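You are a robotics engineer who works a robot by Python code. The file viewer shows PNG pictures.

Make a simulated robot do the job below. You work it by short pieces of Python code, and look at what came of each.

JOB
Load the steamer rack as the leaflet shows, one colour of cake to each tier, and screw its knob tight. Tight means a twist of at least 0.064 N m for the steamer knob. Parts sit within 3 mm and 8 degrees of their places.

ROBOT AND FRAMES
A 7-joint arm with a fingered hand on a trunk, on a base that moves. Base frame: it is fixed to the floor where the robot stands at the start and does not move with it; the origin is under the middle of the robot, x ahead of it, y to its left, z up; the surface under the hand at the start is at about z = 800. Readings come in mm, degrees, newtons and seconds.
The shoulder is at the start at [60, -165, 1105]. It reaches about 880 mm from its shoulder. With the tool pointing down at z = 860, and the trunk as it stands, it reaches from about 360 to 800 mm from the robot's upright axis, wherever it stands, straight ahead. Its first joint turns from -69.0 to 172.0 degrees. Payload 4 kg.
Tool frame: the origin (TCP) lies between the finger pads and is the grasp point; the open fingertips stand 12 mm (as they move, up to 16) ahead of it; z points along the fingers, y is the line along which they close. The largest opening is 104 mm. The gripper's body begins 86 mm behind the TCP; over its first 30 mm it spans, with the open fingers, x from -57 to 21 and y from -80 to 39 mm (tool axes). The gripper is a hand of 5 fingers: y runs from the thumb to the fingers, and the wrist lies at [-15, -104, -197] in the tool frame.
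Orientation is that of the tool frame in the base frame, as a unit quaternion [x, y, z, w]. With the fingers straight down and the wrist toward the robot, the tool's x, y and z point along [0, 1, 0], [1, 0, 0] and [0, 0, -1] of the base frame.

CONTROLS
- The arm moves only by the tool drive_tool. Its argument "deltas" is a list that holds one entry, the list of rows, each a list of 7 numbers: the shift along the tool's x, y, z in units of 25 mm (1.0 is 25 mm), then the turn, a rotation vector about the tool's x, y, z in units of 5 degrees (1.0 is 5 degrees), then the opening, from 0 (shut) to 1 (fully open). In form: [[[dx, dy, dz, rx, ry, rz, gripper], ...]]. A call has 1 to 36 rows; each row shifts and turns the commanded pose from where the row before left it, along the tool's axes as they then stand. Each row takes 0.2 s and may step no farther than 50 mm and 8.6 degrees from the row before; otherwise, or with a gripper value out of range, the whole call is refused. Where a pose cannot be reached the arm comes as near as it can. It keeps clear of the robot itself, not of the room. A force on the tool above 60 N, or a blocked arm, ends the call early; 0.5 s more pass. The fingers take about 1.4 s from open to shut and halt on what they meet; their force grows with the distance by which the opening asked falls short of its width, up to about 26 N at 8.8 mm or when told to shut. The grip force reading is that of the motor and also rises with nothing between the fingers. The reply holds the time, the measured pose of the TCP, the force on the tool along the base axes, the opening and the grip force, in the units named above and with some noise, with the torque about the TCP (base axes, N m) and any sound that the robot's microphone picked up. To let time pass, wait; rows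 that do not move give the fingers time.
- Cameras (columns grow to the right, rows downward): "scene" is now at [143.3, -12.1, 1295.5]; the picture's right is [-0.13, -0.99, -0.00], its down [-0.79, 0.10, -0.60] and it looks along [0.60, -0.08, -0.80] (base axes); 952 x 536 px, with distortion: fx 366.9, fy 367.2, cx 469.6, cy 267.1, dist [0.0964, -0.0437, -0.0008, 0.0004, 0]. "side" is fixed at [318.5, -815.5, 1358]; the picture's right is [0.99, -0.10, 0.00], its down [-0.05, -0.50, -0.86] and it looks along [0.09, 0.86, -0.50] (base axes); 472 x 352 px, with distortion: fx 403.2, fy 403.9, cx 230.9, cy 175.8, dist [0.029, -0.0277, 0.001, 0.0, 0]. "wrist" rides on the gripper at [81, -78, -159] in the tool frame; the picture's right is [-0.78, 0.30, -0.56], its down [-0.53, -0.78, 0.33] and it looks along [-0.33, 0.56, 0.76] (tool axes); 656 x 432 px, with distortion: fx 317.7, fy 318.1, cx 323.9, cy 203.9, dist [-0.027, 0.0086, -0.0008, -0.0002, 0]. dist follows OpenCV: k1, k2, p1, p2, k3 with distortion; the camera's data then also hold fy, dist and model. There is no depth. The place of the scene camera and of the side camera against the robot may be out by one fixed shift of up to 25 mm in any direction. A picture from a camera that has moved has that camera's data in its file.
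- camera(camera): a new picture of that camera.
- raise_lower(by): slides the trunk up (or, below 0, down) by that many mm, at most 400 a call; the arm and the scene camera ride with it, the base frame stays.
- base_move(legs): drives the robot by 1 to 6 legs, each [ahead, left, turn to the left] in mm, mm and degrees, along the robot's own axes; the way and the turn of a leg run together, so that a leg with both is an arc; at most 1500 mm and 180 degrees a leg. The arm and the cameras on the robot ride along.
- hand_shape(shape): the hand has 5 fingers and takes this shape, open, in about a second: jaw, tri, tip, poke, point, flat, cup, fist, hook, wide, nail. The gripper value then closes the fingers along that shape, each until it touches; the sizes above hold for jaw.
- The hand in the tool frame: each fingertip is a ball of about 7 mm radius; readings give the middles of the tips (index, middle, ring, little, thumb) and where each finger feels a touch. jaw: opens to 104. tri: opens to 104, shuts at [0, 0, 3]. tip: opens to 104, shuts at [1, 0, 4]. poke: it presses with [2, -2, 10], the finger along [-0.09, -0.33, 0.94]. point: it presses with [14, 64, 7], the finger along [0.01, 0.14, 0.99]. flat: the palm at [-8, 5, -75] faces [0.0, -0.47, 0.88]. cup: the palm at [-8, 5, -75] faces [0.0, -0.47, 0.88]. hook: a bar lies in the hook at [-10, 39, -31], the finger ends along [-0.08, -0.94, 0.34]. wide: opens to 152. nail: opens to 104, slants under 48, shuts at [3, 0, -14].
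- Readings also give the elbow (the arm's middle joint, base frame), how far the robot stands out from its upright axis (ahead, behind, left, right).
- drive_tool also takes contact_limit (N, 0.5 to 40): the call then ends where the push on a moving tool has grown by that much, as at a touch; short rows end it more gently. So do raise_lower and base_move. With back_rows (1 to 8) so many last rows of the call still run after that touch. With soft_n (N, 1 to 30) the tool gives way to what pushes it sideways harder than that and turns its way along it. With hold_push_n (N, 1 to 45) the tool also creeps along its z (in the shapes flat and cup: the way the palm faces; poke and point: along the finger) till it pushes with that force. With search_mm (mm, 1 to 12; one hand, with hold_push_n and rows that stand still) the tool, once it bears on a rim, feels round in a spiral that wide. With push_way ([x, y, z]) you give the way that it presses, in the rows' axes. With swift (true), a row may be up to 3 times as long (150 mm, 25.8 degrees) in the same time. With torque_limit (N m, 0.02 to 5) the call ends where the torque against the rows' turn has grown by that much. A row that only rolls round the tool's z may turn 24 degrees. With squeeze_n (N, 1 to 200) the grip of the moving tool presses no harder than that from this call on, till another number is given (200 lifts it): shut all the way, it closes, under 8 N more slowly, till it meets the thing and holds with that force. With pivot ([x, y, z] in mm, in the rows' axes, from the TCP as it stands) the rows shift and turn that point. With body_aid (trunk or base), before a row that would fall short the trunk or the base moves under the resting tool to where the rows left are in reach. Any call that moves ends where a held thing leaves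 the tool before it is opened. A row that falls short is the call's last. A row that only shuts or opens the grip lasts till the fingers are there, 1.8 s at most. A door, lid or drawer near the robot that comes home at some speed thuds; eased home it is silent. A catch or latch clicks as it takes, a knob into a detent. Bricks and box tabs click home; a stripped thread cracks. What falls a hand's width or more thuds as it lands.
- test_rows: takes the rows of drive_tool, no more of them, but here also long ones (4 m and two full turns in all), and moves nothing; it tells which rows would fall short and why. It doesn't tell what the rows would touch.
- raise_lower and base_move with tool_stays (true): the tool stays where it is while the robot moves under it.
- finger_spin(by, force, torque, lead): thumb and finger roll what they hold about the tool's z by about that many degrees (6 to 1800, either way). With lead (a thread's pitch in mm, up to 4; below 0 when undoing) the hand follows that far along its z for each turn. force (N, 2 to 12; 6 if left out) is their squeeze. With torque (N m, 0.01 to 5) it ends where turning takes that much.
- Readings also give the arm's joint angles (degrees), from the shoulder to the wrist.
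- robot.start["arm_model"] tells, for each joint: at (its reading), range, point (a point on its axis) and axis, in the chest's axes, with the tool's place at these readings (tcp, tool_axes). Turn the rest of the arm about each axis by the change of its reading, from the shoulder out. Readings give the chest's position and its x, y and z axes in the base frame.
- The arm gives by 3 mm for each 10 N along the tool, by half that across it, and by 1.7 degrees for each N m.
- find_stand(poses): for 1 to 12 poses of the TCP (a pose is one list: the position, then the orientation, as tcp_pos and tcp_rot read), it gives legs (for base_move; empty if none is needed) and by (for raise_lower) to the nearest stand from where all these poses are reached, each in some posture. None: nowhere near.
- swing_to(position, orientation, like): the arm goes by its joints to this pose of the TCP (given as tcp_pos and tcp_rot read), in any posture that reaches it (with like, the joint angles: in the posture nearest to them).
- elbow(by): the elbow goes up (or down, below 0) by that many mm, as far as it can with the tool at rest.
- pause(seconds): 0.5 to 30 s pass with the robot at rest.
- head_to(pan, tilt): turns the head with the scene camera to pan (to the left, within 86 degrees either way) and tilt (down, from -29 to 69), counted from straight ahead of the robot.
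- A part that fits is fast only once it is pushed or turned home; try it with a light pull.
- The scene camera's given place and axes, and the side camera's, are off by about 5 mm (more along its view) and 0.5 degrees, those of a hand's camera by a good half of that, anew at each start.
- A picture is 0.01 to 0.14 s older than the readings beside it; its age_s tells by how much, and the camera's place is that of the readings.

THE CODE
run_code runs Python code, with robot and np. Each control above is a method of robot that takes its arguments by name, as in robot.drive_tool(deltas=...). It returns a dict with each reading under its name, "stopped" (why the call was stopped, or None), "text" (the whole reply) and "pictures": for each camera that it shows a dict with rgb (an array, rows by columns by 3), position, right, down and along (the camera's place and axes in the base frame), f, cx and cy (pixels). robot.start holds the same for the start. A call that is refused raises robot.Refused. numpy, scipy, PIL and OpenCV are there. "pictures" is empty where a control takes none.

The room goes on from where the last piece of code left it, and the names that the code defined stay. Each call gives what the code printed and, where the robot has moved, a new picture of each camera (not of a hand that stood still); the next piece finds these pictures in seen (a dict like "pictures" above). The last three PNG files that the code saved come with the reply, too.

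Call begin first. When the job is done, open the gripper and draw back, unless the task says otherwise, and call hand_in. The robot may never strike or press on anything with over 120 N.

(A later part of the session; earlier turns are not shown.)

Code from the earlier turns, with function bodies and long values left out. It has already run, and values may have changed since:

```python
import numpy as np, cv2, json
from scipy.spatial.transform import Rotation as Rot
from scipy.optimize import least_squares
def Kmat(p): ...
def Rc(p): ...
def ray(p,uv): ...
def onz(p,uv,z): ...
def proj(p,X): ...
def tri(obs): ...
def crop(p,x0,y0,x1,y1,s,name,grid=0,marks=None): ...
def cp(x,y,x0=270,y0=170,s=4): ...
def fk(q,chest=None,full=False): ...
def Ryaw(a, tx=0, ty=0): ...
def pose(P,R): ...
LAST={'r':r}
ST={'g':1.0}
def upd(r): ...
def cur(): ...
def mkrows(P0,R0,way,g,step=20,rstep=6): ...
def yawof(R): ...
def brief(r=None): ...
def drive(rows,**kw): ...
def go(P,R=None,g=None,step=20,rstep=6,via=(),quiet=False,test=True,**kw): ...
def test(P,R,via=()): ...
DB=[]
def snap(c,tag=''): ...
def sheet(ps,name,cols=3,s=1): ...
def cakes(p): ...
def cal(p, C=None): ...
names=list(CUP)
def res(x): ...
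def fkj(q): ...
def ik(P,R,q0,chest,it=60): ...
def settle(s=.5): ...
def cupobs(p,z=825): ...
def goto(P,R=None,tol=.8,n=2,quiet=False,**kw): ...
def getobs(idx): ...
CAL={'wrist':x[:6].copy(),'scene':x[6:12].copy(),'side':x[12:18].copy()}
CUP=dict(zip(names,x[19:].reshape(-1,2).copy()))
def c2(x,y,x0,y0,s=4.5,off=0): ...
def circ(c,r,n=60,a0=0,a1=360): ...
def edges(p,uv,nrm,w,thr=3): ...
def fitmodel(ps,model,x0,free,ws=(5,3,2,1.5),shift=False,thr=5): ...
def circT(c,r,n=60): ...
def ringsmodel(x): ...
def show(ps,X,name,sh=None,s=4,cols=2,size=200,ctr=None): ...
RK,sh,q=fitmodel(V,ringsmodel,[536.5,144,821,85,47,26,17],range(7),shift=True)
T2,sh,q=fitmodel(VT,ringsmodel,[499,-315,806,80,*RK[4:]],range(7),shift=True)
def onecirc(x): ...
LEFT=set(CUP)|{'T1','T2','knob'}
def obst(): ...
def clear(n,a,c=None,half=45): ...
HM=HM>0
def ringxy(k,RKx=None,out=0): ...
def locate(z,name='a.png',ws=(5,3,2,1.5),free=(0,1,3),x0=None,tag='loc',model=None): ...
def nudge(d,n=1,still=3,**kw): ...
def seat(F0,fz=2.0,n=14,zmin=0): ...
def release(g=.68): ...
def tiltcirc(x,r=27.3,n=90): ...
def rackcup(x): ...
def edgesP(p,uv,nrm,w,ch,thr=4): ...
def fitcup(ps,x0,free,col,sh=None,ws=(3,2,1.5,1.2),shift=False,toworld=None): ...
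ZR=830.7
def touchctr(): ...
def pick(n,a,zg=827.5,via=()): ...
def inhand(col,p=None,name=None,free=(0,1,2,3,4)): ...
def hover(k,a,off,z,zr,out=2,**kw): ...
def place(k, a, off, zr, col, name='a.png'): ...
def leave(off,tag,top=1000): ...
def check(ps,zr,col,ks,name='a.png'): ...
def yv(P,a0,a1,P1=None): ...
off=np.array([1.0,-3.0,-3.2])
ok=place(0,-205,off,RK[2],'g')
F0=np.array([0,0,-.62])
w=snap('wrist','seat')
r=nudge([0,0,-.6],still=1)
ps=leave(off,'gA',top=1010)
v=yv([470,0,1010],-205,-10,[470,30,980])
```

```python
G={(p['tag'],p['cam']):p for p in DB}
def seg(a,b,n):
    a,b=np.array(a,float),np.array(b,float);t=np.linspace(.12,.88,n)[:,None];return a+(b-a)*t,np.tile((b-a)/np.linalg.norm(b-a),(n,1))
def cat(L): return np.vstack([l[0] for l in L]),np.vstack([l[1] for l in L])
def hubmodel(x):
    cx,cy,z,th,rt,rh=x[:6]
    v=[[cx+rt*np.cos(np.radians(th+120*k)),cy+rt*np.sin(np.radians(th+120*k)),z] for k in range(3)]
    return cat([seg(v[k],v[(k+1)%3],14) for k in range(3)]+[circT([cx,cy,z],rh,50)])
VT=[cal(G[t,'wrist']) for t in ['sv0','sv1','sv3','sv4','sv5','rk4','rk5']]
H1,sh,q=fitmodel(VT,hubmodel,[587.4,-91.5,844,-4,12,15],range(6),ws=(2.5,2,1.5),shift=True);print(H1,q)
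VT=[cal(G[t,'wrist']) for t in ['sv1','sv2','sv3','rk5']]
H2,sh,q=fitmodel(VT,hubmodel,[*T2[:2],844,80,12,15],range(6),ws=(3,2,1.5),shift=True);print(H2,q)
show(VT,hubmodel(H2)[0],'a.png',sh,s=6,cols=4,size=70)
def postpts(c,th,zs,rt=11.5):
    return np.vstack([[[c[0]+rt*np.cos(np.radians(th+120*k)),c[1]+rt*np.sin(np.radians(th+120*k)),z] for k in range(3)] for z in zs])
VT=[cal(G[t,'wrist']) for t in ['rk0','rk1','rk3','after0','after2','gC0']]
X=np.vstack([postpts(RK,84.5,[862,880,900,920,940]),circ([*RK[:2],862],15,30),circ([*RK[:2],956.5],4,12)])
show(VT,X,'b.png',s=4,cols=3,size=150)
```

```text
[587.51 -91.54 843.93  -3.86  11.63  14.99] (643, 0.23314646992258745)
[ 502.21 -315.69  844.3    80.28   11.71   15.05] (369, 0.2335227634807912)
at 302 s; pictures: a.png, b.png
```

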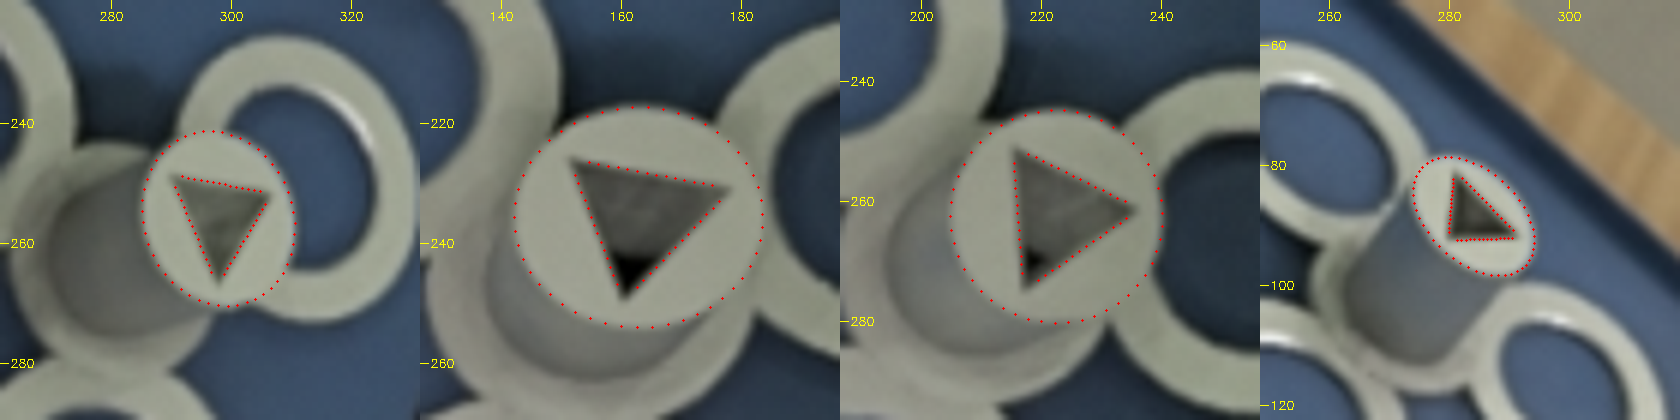

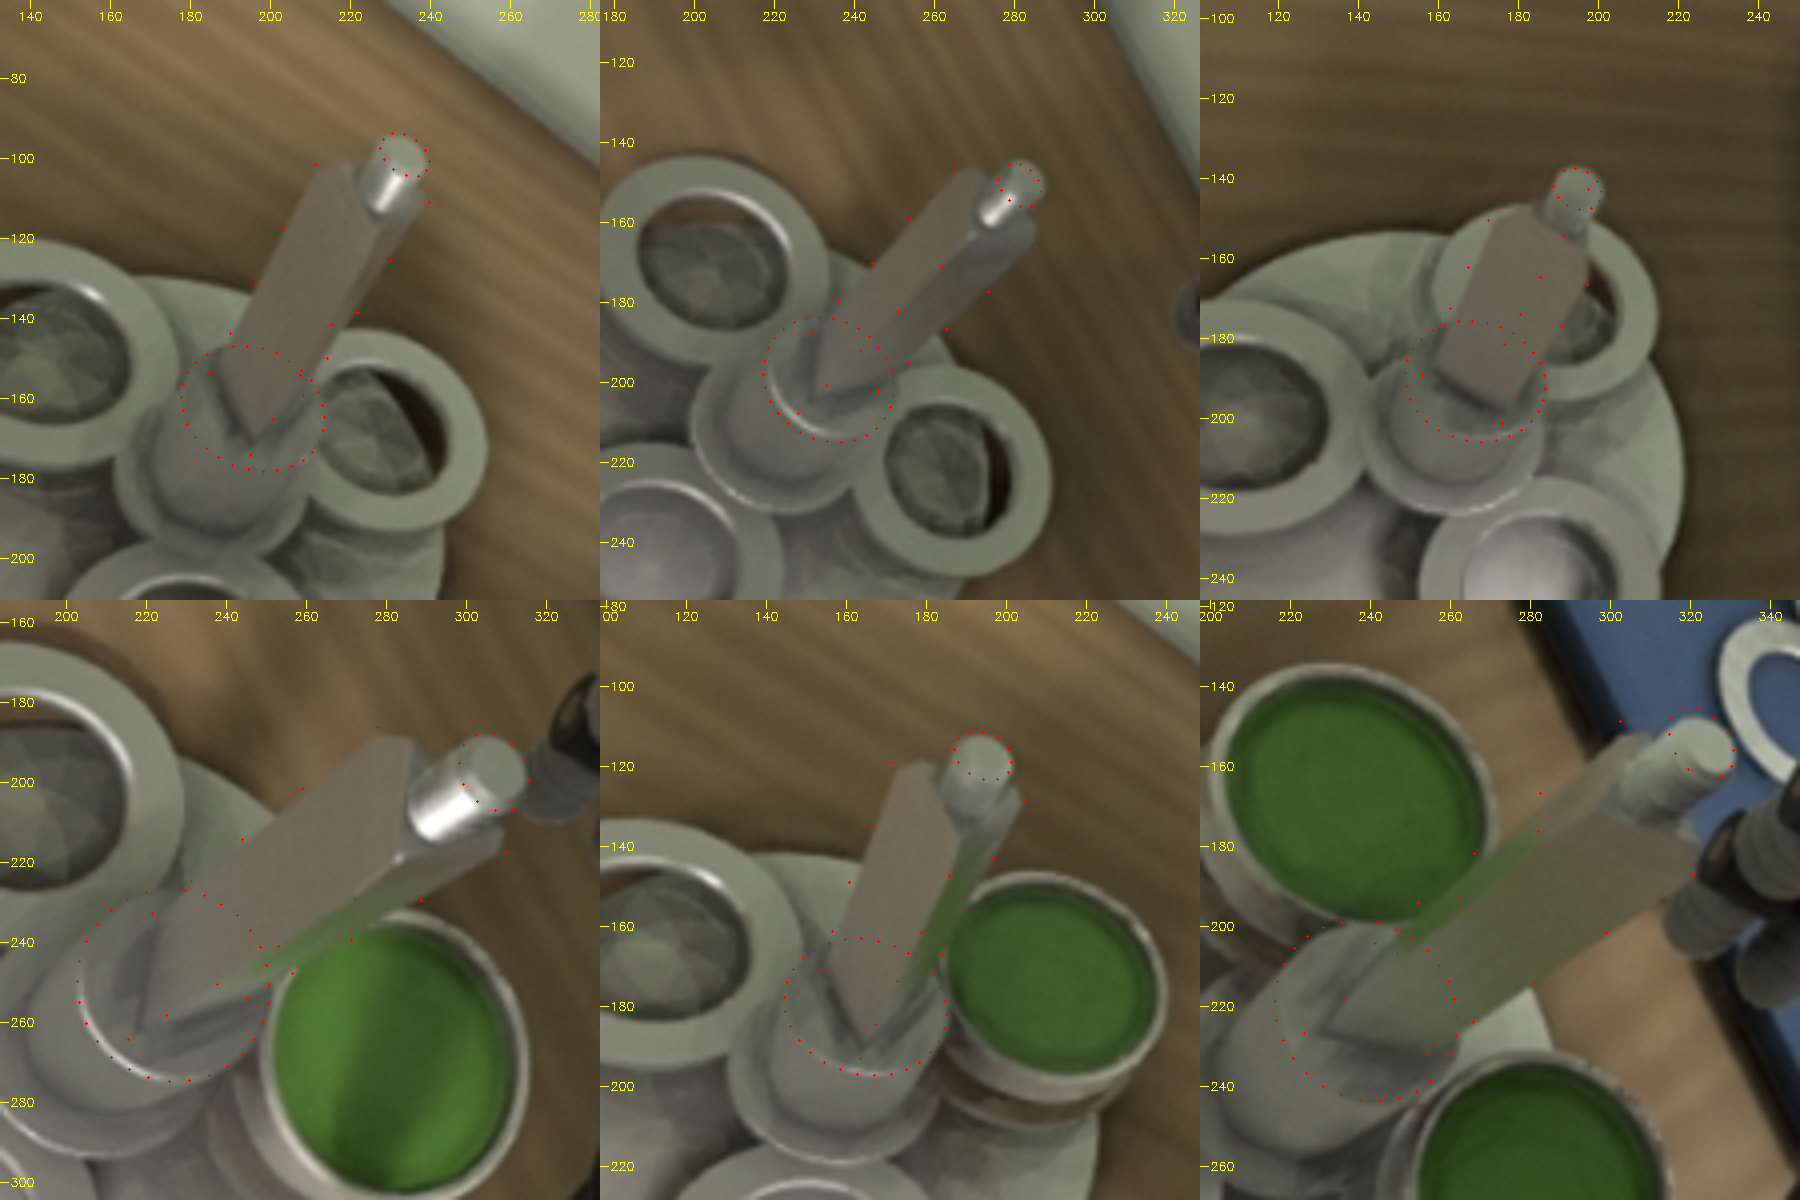

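```python
def tiermodel(x):
    # x: hub-top centre (3), yaw, tilt x, tilt y
    a=ringsmodel([0,0,-39.0,x[3],46.05,29.15,19.0]);b=hubmodel([0,0,0,x[3],11.67,15.0]);X,T=cat([a,b])
    Rr=Rot.from_rotvec(np.radians([x[4],x[5],0])).as_matrix();return X@Rr.T+x[:3],T@Rr.T
HM2=np.zeros((432,656),np.uint8)
cv2.fillPoly(HM2,[np.array([[656,240],[590,250],[490,175],[430,138],[385,140],[340,165],[315,195],[305,228],[325,240],[345,250],[330,275],[300,278],[285,290],[288,325],[330,350],[370,355],[425,320],[480,400],[482,432],[656,432]])],1);HM2=HM2>0
def picktier(H,a,name):
    R=Ryaw(a)
    if not goto([*H[:2],885],R,g=.48,n=1,via=[([*H[:2],930],R)]): return False
    q=cal(snap('wrist','pretier'));q['mask']=HM2
    c,_,qq=fitmodel([q],tiermodel,[*H[:4],0,0],[0,1,3],ws=(4,2.5,1.5));print('tier',c,qq)
    show([q],tiermodel(c)[0],name,s=3,size=260,cols=1)
    if np.linalg.norm(c[:2]-H[:2])>4: return False
    xy=(c[:2]+H[:2])/2
    if not goto([*xy,855],R,step=6,n=1,quiet=True): return False
    if not goto([*xy,840],R,step=4,contact_limit=3,n=2): return False
    ST['g']=0.;r=drive([[0,0,0,0,0,0,0.]],squeeze_n=10);r=settle(1)
    print('grip',r['grip_width'],r['grasp_force'],r.get('touch'),r['tcp_pos'],r['mean force'])
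    return True
ok=picktier(H1,0,'a.png')
w=snap('wrist','tiergrip');crop(w,200,150,420,370,4,'b.png',20)
```

```text
P [588.4, -91.2, 884.7] yaw -0.2 err [ 0.89  0.34 -0.3 ] F [0.19, 0.18, 0.13] w 49.3 q [106, 59, -125, 104, -122, 44, -117] elb [246.2, -287.4, 1204.3]
tier [587.23 -91.4  843.93  -3.94   0.     0.  ] (313, 0.25461524391830176)
P [587.3, -91.0, 841.1] yaw -0.3 err [-0.07  0.47  1.1 ] F [-0.04, -0.04, -0.01] w 49.3 q [99, 58, -123, 102, -129, 42, -113] elb [254.8, -280.4, 1182.4]
grip 22.7 9.7 [[5.6, 12.7, 4.0], [-7.9, 11.8, 4.2], None, None, [0.3, -16.0, 2.7]] [585.9, -92.2, 841.4] [-0.32, 0.15, 0.01]
at 317 s; pictures: scene, wrist, side, a.png, b.png
```

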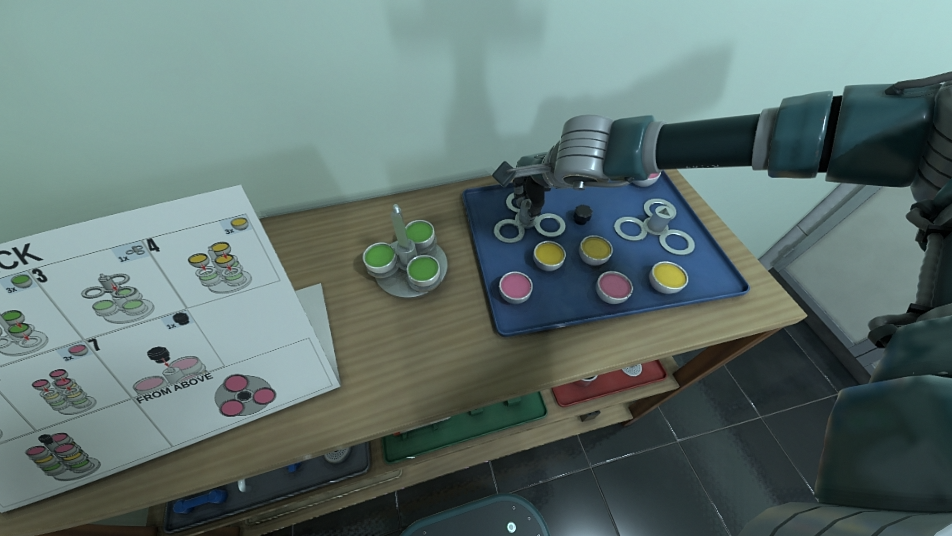

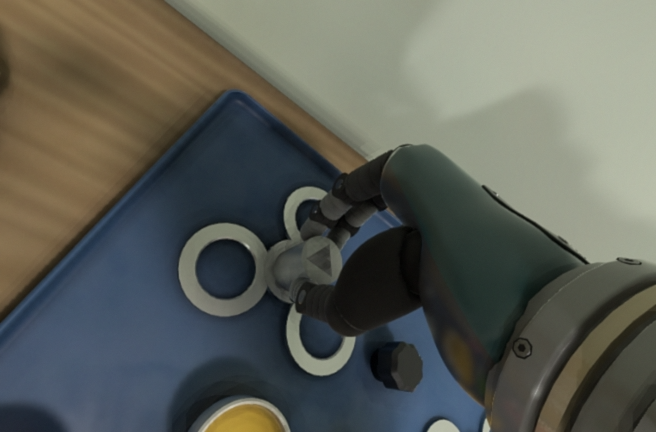

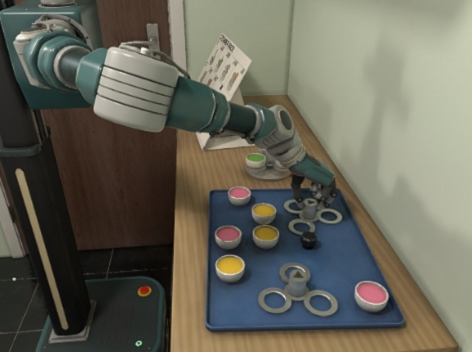

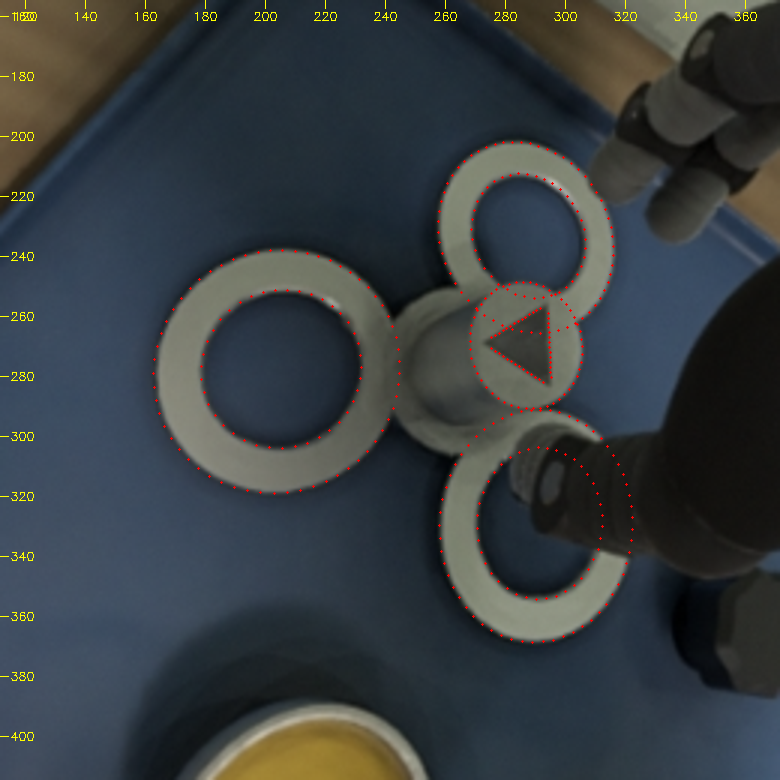

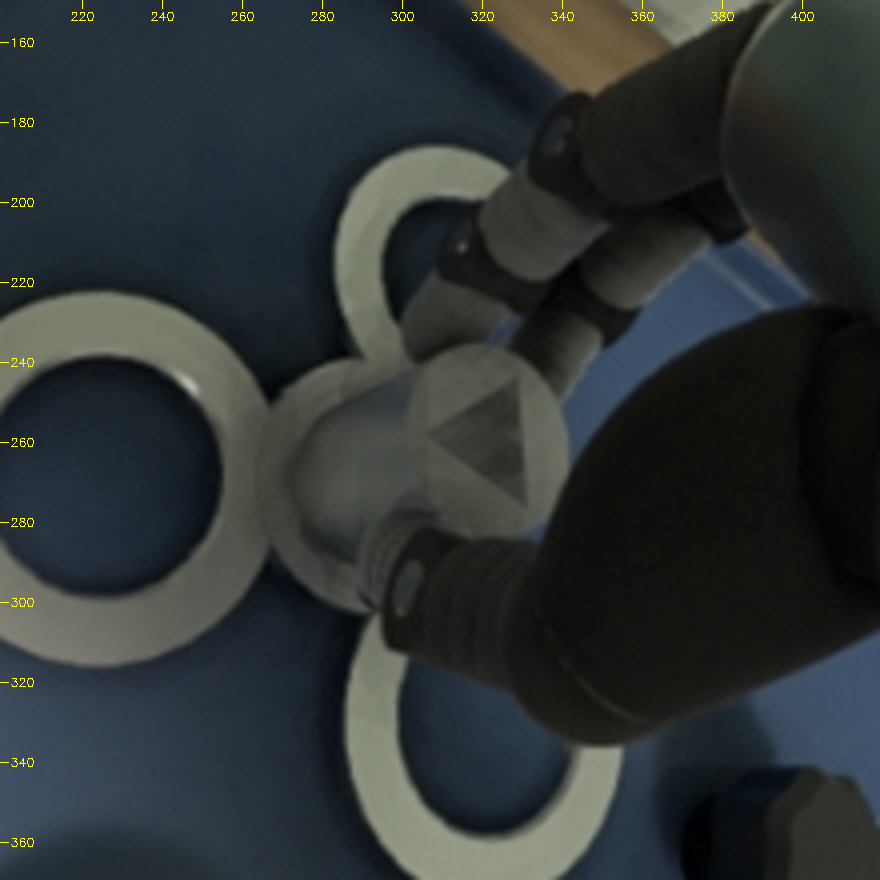

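```python
def tierfit(p,x0,name=None,free=range(6),ws=(4,2.5,1.5,1.2)):
    q=cal(p);q['mask']=HM2
    c,_,qq=fitmodel([q],tiermodel,x0,[0,1,3],ws=ws[:2])
    c,_,qq=fitmodel([q],tiermodel,c,free,ws=ws[1:])
    if name: show([q],tiermodel(c)[0],name,s=3,size=260,cols=1)
    P,R=p['P'],p['R'];Rr=Rot.from_rotvec(np.radians([c[4],c[5],0])).as_matrix()
    top=R.T@(c[:3]-P);bot=R.T@(c[:3]+Rr@[0,0,-42]-P)
    print('tier',c,qq,'top in tool',top,'bottom in tool',bot,'yaw rel %.2f'%(c[3]-yawof(R)))
    return dict(c=c,top=top,bot=bot,rel=c[3]-yawof(R))
t0=tierfit(w,[587,-91.5,844,-3.9,0,0])
go(cur()[0]+[0,0,45],step=6,quiet=True);r=settle(1);print(r['mean force'],r['touch'])
LEFT.discard('T1')
def tierguess(t):
    P,R=cur();return [*(P+R@t['top']),yawof(R)+t['rel'],0,0]
w=snap('wrist','tierlift');t1=tierfit(w,tierguess(t0),'a.png')
```

```text
tier [586.24 -93.61 844.07  -5.13  -0.58  -0.35] (228, 0.2413441254607967) top in tool [-1.4   0.35 -2.67] bottom in tool [-1.89  0.55 39.32] yaw rel -4.80
[0.05, -0.16, -1.67] [[6.1, 11.0, 3.7], [-8.8, 13.3, 4.2], None, None, [-0.6, -16.3, 2.7]]
tier [586.01 -93.29 889.35  -4.16  -0.28  -0.31] (224, 0.2272971358044208) top in tool [-0.39 -0.59 -3.55] bottom in tool [-0.66 -0.41 38.45] yaw rel -3.84
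at 320 s; pictures: scene, wrist, side, a.png
```

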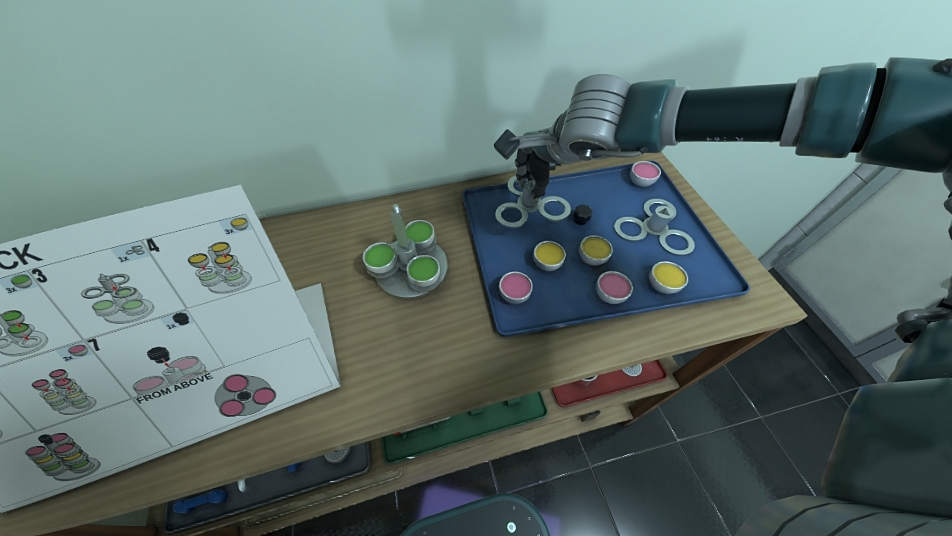

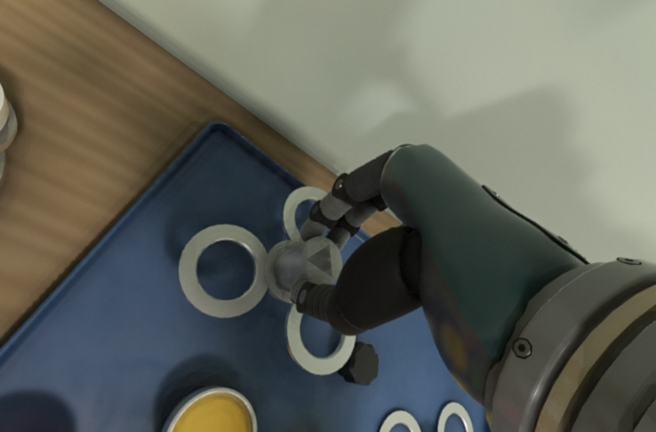

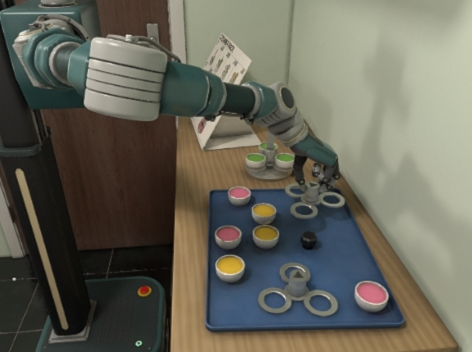

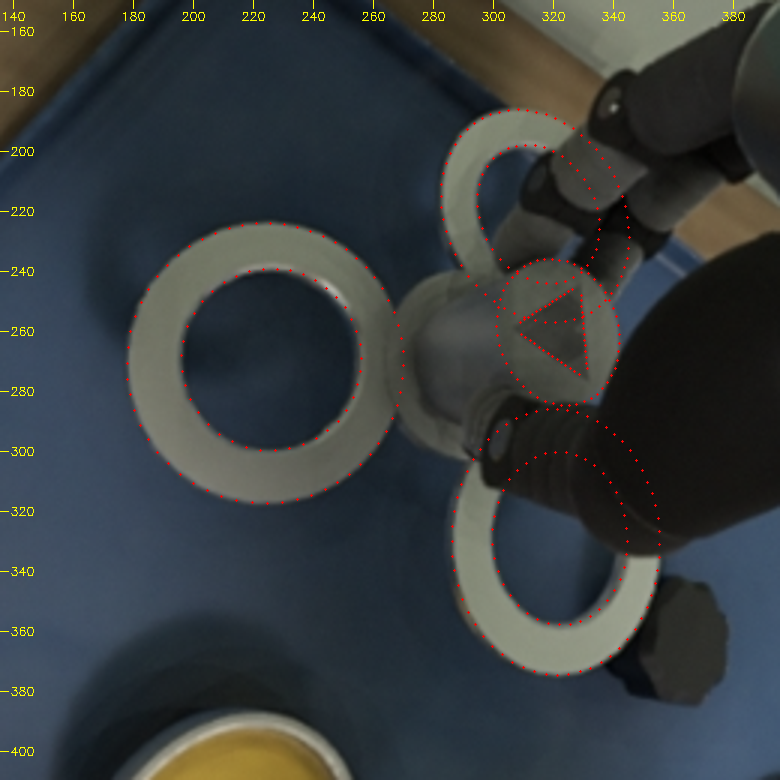

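```python
Wp=[p for p in DB if p['cam']=='wrist']
ts=np.array([p['R'].T@(p['position']-p['P']) for p in Wp]);MT=np.median(ts,0);print(MT,ts.std(0))
MR=Rot.from_matrix([p['R'].T@Rc(p).T for p in Wp]).mean().as_matrix();print(MR.T)
_snap=snap
def snap(c,tag=''):
    p=_snap(c,tag)
    if c=='wrist':
        u,_,vt=np.linalg.svd(Rc(p).T@MR.T);p['R']=u@vt;p['P']=np.array(p['position'])-p['R']@MT
    return p
def cupsmodel(x):
    return cat([circT([x[0]+46*np.cos(np.radians(x[3]+120*k)),x[1]+46*np.sin(np.radians(x[3]+120*k)),x[2]],24.45,60) for k in range(3)])
a=-35.5-t1['rel'];print('yaw',a)
R=Ryaw(a);xy=RK[:2]-(R@t1['bot'])[:2]
P0=cur()[0]
goto([*xy,1035],R,via=[([P0[0]-10,P0[1],960],Ryaw(0)),([545,20,1035],R)],step=15,rstep=4,n=1)
w=snap('wrist','tierhover');t1=tierfit(w,tierguess(t1))
q=cal(w);X=np.vstack([cupsmodel([*RK[:2],847.4,RK[3]])[0],circ([*RK[:2],956.5],4,12),tiermodel(t1['c'])[0]])
show([q],X,'a.png',s=3.5,size=280,cols=1)
```

```text
[  81.39  -78.53 -159.74] [0.9  1.14 0.8 ]
[[-0.78  0.3  -0.56]
 [-0.53 -0.78  0.33]
 [-0.33  0.56  0.76]]
yaw -31.661799142529365
P [537.5, 143.6, 1034.0] yaw -31.8 err [ 0.2  -0.34 -1.  ] F [-0.2, 0.21, -1.58] w 21.6 q [118, 22, -109, 106, -102, 90, -66] elb [350.9, -113.6, 1304.3]
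tier [ 531.7   143.34 1037.69  -36.01   -0.41    0.26] (215, 0.21876395490846268) top in tool [-1.53 -1.18 -2.81] bottom in tool [-1.79 -1.21 39.19] yaw rel -4.26
at 327 s; pictures: scene, wrist, side, a.png
```

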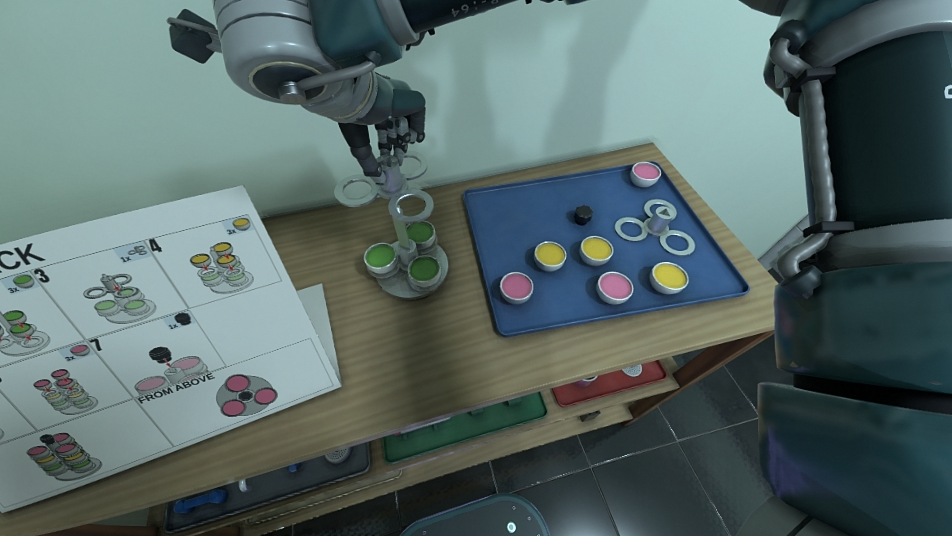

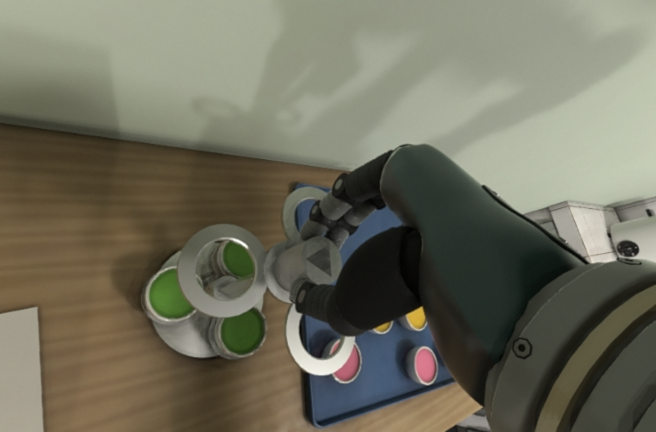

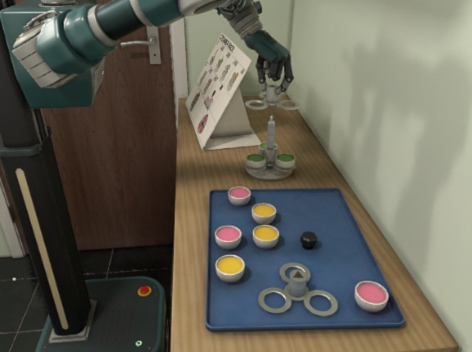

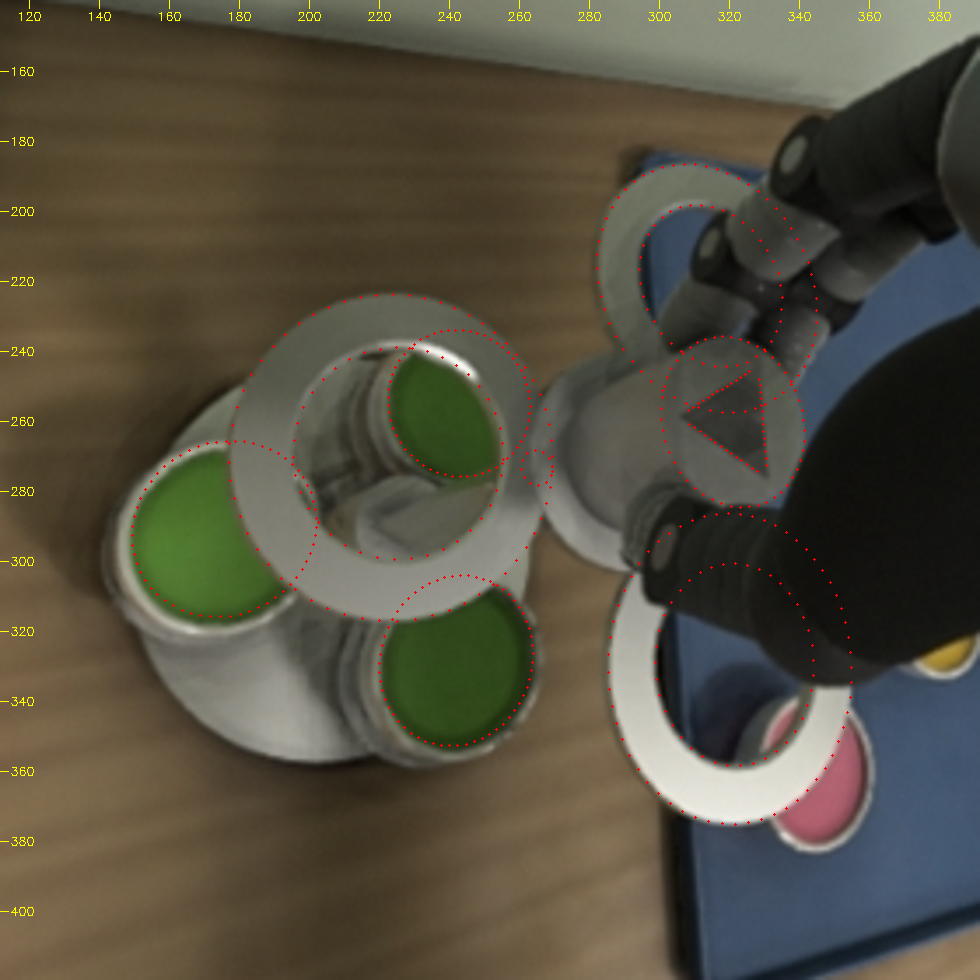

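```python
print(w['P'],w['r']['tcp_pos'],seen['wrist']['position']-cur()[1]@MT)
for i in range(8):
    r=settle(.5);p=snap('wrist','still')
    print(r['t'],r['tcp_pos'],p['P'],r['joint angles'],r['chest position'],'%.2f %.2f'%(yawof(cur()[1]),yawof(p['R'])),p['R'][:,2])
```

```text
[ 533.5   144.01 1034.88] [537.5, 143.6, 1034.0] [ 533.06  143.74 1035.01]
327.6 [537.5, 143.6, 1034.0] [ 533.5   144.01 1034.88] [117.5, 21.7, -109.3, 106.3, -102.0, 89.8, -66.4] [4.2, 159.4, 1160.8] -31.85 -31.76 [-0. -0. -1.]
328.1 [537.5, 143.6, 1034.0] [ 533.5   144.01 1034.88] [117.5, 21.7, -109.3, 106.3, -102.0, 89.8, -66.4] [4.2, 159.4, 1160.8] -31.85 -31.76 [-0. -0. -1.]
328.6 [537.5, 143.6, 1034.0] [ 533.5   144.01 1034.88] [117.5, 21.7, -109.3, 106.3, -102.0, 89.8, -66.4] [4.2, 159.4, 1160.8] -31.85 -31.76 [-0. -0. -1.]
329.1 [537.5, 143.6, 1034.0] [ 533.5   144.01 1034.88] [117.5, 21.7, -109.3, 106.3, -102.0, 89.8, -66.4] [4.2, 159.4, 1160.8] -31.85 -31.76 [-0. -0. -1.]
329.6 [537.5, 143.6, 1034.0] [ 533.5   144.01 1034.88] [117.5, 21.7, -109.3, 106.3, -102.0, 89.8, -66.4] [4.2, 159.4, 1160.8] -31.85 -31.76 [-0. -0. -1.]
330.1 [537.5, 143.6, 1034.0] [ 533.5   144.01 1034.88] [117.5, 21.7, -109.3, 106.3, -102.0, 89.8, -66.4] [4.2, 159.4, 1160.8] -31.85 -31.76 [-0. -0. -1.]
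330.6 [537.5, 143.6, 1034.0] [ 533.5   144.01 1034.88] [117.5, 21.7, -109.3, 106.3, -102.0, 89.8, -66.4] [4.2, 159.4, 1160.8] -31.85 -31.75 [-0. -0. -1.]
331.1 [537.5, 143.6, 1034.0] [ 533.5   144.01 1034.88] [117.5, 21.7, -109.3, 106.3, -102.0, 89.8, -66.4] [4.2, 159.4, 1160.8] -31.85 -31.76 [-0. -0. -1.]
at 331 s; pictures: scene, wrist, side
```

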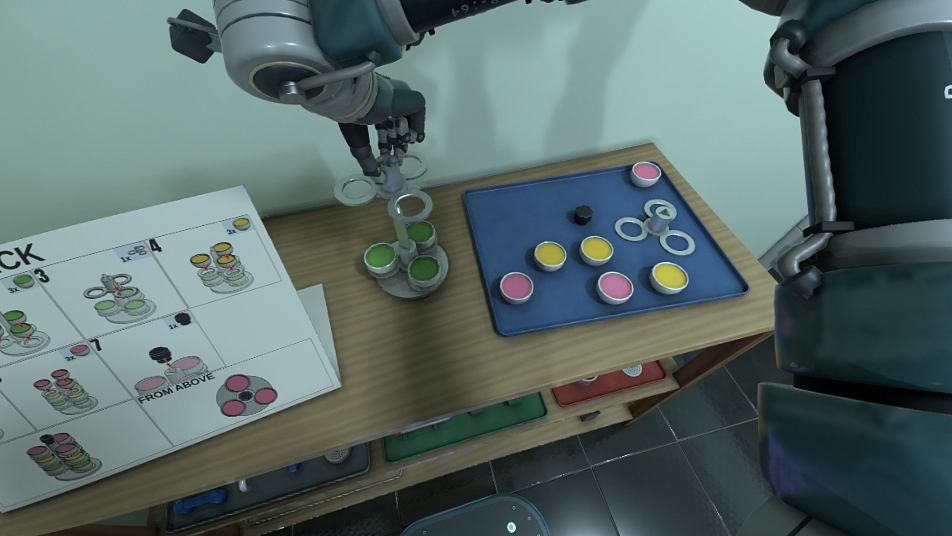

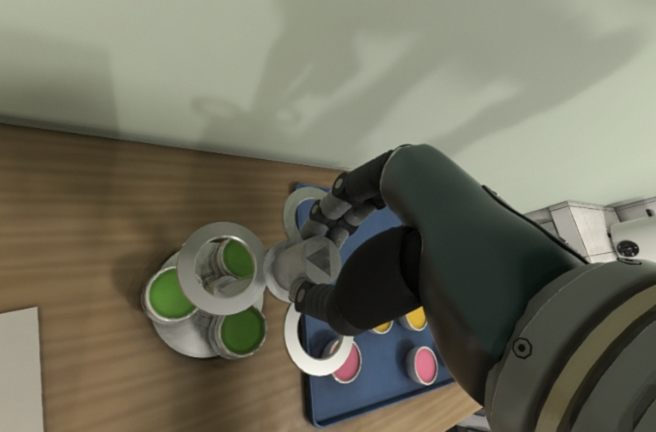

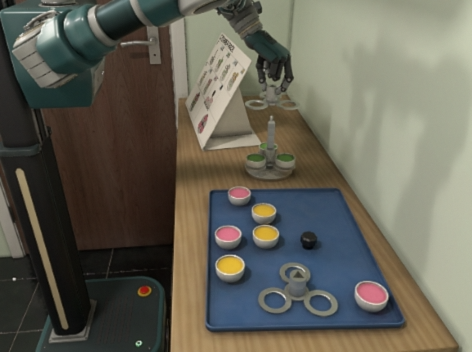

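```python
def viaTCP(p):
    q=dict(p);R=Rot.from_quat(p['r']['tcp_rot']).as_matrix();P=np.array(p['r']['tcp_pos'])
    q['P'],q['R']=P,R;q['position']=P+R@MT;q['right'],q['down'],q['along']=(R@MR).T;return q
CUP0={n:CUP[n]-np.array([.6,-.3]) for n in CUP}
idx=[i for i,p in enumerate(DB) if p['cam']=='wrist' and p['tag'][:2] in('sv','rk','mo','s1','af','gC','gA') or (p['cam']=='wrist' and p['tag'] in('pre','pretier','loc'))]
O=[]
for i in idx:
    p=DB[i];q=cal(p)
    for n in CUP:
        uv=proj(q,[*CUP0[n],ZR])
        if not(30<uv[0]<620 and 30<uv[1]<400) or HM[int(uv[1]),int(uv[0])] or np.dot(np.r_[CUP0[n],ZR]-q['position'],q['along'])<100: continue
        q['mask']=HM
        try: c,_,qq,X=fitcup([q],[*CUP0[n],ZR,0,0,24.45],[0,1],n[0],ws=(4,2,1.5))
        except Exception as e: continue
        if qq[0]>75 and qq[1]<.25: O.append((i,n,proj(q,c[:3])))
print(len(O),len(set(o[0] for o in O)))
for mode in ['cam','tcp']:
    PS={i:(DB[i] if mode=='cam' else viaTCP(DB[i])) for i in set(o[0] for o in O)}
    def rs(x):
        C={'wrist':x[:6]};ps={i:cal(PS[i],C) for i in PS};xy=x[6:].reshape(-1,2)
        return np.ravel([proj(ps[i],[*xy[names.index(n)],ZR])-uv for i,n,uv in O])
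    s=least_squares(rs,np.r_[CAL['wrist'],np.ravel([CUP0[n] for n in names])],loss='soft_l1',f_scale=.7)
    print(mode,s.x[:6],'rms',s.fun.std(),'med',np.median(np.abs(s.fun)))
    if mode=='tcp': CT=s.x.copy()
st=[p for p in DB if p['tag'] in('tierhover','still')]
for p in (st[0],st[-1]): t1=tierfit(p,t1['c'])
```

```text
35 15
cam [ 0.43 -3.84 -3.25  0.09 -0.18  0.14] rms 0.5340044174930123 med 0.26789547708209227
tcp [-2.28 -2.1  -5.45  0.21  0.36  0.14] rms 0.8004019122137699 med 0.4126396502710463
tier [ 531.7   143.34 1037.69  -35.99   -0.41    0.25] (216, 0.23017637349589562) top in tool [-1.52 -1.18 -2.8 ] bottom in tool [-1.78 -1.19 39.2 ] yaw rel -4.24
tier [ 531.96  143.52 1037.82  -37.14   -0.06    0.04] (223, 0.28511596880596246) top in tool [-1.24 -1.05 -2.93] bottom in tool [-1.2  -1.07 39.07] yaw rel -5.39
at 331 s; pictures: none, as the robot has not moved
```

```python
for p in st[1:-1]: t1=tierfit(p,t1['c'])
for i in range(3):
    r=settle(1);p=snap('wrist','still');t1=tierfit(p,t1['c']);print(r['grip_width'],r['grasp_force'],r['fingertips'])
```

```text
tier [ 531.68  143.35 1037.73  -36.02   -0.4     0.23] (213, 0.2103913228562192) top in tool [-1.53 -1.21 -2.85] bottom in tool [-1.77 -1.22 39.15] yaw rel -4.26
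tier [ 531.66  143.35 1037.72  -35.99   -0.38    0.21] (217, 0.22864000784259003) top in tool [-1.54 -1.22 -2.83] bottom in tool [-1.77 -1.22 39.16] yaw rel -4.23
tier [ 531.68  143.36 1037.7   -36.01   -0.46    0.22] (216, 0.2170069960623323) top in tool [-1.52 -1.21 -2.81] bottom in tool [-1.79 -1.19 39.19] yaw rel -4.26
tier [ 531.97  143.47 1037.76  -37.11   -0.12    0.05] (219, 0.2814237924843199) top in tool [-1.27 -1.03 -2.88] bottom in tool [-1.27 -1.03 39.12] yaw rel -5.35
tier [ 531.98  143.53 1037.78  -37.17   -0.11    0.09] (221, 0.2751141517061771) top in tool [-1.22 -1.04 -2.9 ] bottom in tool [-1.23 -1.07 39.1 ] yaw rel -5.42
tier [ 531.97  143.53 1037.82  -37.17   -0.09    0.07] (224, 0.24512010618254318) top in tool [-1.22 -1.05 -2.94] bottom in tool [-1.21 -1.08 39.06] yaw rel -5.42
tier [ 531.96  143.53 1037.8   -37.16   -0.18    0.04] (223, 0.29846154393065044) top in tool [-1.22 -1.06 -2.91] bottom in tool [-1.25 -1.04 39.09] yaw rel -5.41
tier [ 531.96  143.52 1037.8   -37.15   -0.11    0.03] (224, 0.2869910636925648) top in tool [-1.24 -1.06 -2.92] bottom in tool [-1.22 -1.06 39.08] yaw rel -5.39
22.0 10.7 [[9.4, 16.1, 3.9], [-8.0, 17.1, 4.7], [-25.1, -4.2, -65.2], [-36.5, -5.0, -70.5], [0.9, -20.9, 2.2]]
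tier [ 531.93  143.19 1037.82  -35.92   -0.03    0.12] (219, 0.22315273692685733) top in tool [-1.53 -0.91 -2.93] bottom in tool [-1.5  -0.99 39.07] yaw rel -4.16
22.0 9.7 [[9.4, 16.1, 3.9], [-8.0, 17.1, 4.7], [-25.1, -4.2, -65.2], [-36.5, -5.0, -70.5], [-0.1, -21.0, 2.8]]
tier [ 531.93  143.19 1037.79  -35.93   -0.05    0.12] (222, 0.267232196942069) top in tool [-1.54 -0.9  -2.91] bottom in tool [-1.52 -0.98 39.09] yaw rel -4.17
22.0 9.5 [[9.4, 16.1, 3.9], [-8.0, 17.1, 4.7], [-25.1, -4.2, -65.2], [-36.5, -5.0, -70.5], [-0.1, -21.0, 2.8]]
at 334 s; pictures: scene, wrist, side
```

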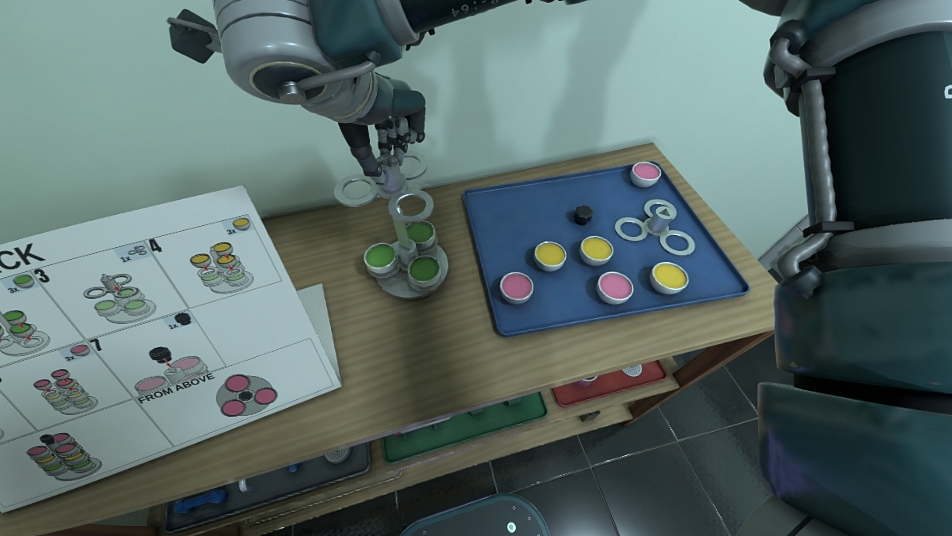

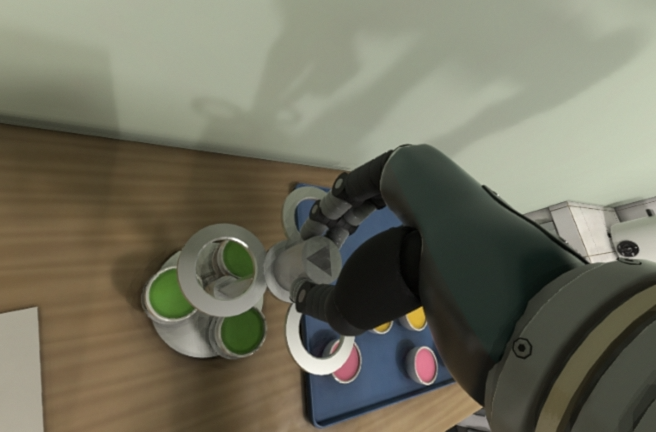

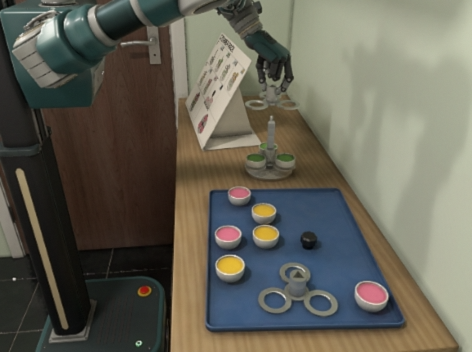

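```python
def tiermask(q,c):
    M=np.zeros((432,656),np.uint8);Rr=Rot.from_rotvec(np.radians([c[4],c[5],0])).as_matrix()
    pr=lambda X:np.round(proj(q,X@Rr.T+c[:3])).astype(np.int32)
    for k in range(3):
        a=np.radians(c[3]+120*k);m=np.zeros_like(M)
        for dz in(-39,-42.5):
            m2=np.zeros_like(M);cc=[46*np.cos(a),46*np.sin(a),dz]
            cv2.fillPoly(m2,[pr(circ(cc,29.3))],1);cv2.fillPoly(m2,[pr(circ(cc,18.8))],0);m|=m2
        M|=m
    cv2.fillPoly(M,[cv2.convexHull(pr(np.vstack([circ([0,0,-42],22),circ([0,0,0],15)])))],1)
    return cv2.dilate(M,np.ones((5,5),np.uint8))>0
def fitcups3(q,x0,col,free=(0,1,3),ws=(4,2.5,1.5,1.2)):
    ch={'g':2,'y':2,'p':1}[col];x=np.array(x0,float);free=list(free)
    for w in ws:
        X,T=cupsmodel(x);uv=proj(q,X);t=proj(q,X+T*.2)-uv;t/=np.linalg.norm(t,axis=1)[:,None];n=np.c_[t[:,1],-t[:,0]]
        for k in range(3):
            s_=slice(60*k,60*k+60);n[s_]*=np.sign(((uv[s_]-uv[s_].mean(0))*n[s_]).sum(1))[:,None]
        e,ok=edgesP(q,uv,n,w,ch)
        if 'mask' in q: ok&=~q['mask'][np.clip(uv[:,1].astype(int),0,q['mask'].shape[0]-1),np.clip(uv[:,0].astype(int),0,q['mask'].shape[1]-1)]
        def f(v):
            xx=x.copy();xx[free]=v;return (((proj(q,cupsmodel(xx)[0])-e)*n).sum(1))[ok]
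        s=least_squares(f,x[free],loss='cauchy',f_scale=.5);x[free]=s.x
    return x,(int(ok.sum()),round(float(np.median(np.abs(s.fun))),2))
def measure(t,zc,col,name=None):
    w=snap('wrist','meas');g=[*(w['P']+w['R']@t['top']),yawof(w['R'])+t['rel'],0,0]
    t=tierfit(w,g);q=cal(w);q['mask']=HM2|tiermask(q,t['c'])
    x,qq=fitcups3(q,[*RK[:2],zc,RK[3]],col)
    bot=w['P']+w['R']@t['bot'];d=x[:2]-bot[:2];dy=(x[3]-t['c'][3]+60)%120-60
    print('  rack',x,qq,'bottom',bot,'need',d,'turn %.2f'%dy,'| tcp',LAST['r']['tcp_pos'])
    if name: show([q],np.vstack([cupsmodel(x)[0],circ([*x[:2],956.5],4,12),tiermodel(t['c'])[0]]),name,s=3.2,size=280,cols=1)
    return t,d,dy,bot
def shift(d,turn=0,step=4,**kw):
    P,R=cur();R1=Rot.from_euler('z',turn,degrees=True).as_matrix()@R
    r=go(P+np.array(d),R1,step=step,rstep=2,quiet=True,**kw);st_=r['stopped'];settle();return st_
t1,d,dy,bot=measure(t1,847.4,'g')
print(shift([*d,966-bot[2]],dy,contact_limit=3))
for i in range(4):
    t1,d,dy,bot=measure(t1,847.4,'g','a.png')
    if np.linalg.norm(d)<.6: break
    shift([*d*.8,0],dy*.7)
def sideviews(z,name):
    a=cal(snap('scene','v'));b=cal(snap('side','v'));ims=[]
    for p in(a,b):
        u=proj(p,[*RK[:2],z]).astype(int);h=45 if p is a else 30
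        ims.append(crop(p,u[0]-h,u[1]-h,u[0]+h,u[1]+h,360/h,None,10))
    sheet(ims,name,2)
sideviews(965,'b.png')
```

```text
tier [ 531.94  143.11 1037.67  -35.94   -0.02    0.17] (217, 0.2388284900029551) top in tool [-1.6  -0.85 -2.79] bottom in tool [-1.59 -0.97 39.21] yaw rel -4.18
  rack [534.83 143.59 847.4   85.12] (100, 0.23) bottom [531.82 143.1  995.67] need [3.01 0.49] turn 1.05 | tcp [537.5, 143.6, 1034.0]
None
tier [ 539.21  142.94 1009.01  -36.6    -0.7    -0.19] (202, 0.22163278402320985) top in tool [-1.3  -1.01 -3.13] bottom in tool [-1.72 -0.81 38.87] yaw rel -5.85
  rack [536.97 143.21 847.4   85.48] (112, 0.18) bottom [539.35 142.43 967.01] need [-2.38  0.78] turn 2.08 | tcp [540.4, 143.3, 1004.9]
tier [ 536.42  144.48 1009.96  -35.04   -0.74   -0.04] (206, 0.2642566354184308) top in tool [-1.19 -1.02 -3.19] bottom in tool [-1.61 -0.85 38.81] yaw rel -5.90
  rack [535.51 143.6  847.4   85.57] (116, 0.29) bottom [536.45 143.93 967.96] need [-0.94 -0.33] turn 0.61 | tcp [538.7, 145.2, 1007.0]
tier [ 537.05  143.3  1007.48  -32.62   -0.51    1.36] (201, 0.19947613266438669) top in tool [-1.16 -0.41 -2.91] bottom in tool [-1.95 -1.2  39.07] yaw rel -3.81
  rack [537.   143.36 847.4   85.44] (116, 0.18) bottom [536.05 142.93 965.49] need [0.95 0.44] turn -1.94 | tcp [538.2, 144.6, 1004.9]
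tier [ 537.84  144.32 1009.16  -33.68   -0.39    1.58] (209, 0.2072138645478552) top in tool [-1.21 -0.37 -2.83] bottom in tool [-1.98 -1.22 39.16] yaw rel -3.84
  rack [537.21 143.45 847.4   85.45] (117, 0.32) bottom [536.69 144.03 967.18] need [ 0.52 -0.58] turn -0.87 | tcp [538.6, 144.9, 1004.8]
at 341 s; pictures: scene, wrist, side, a.png, b.png
```

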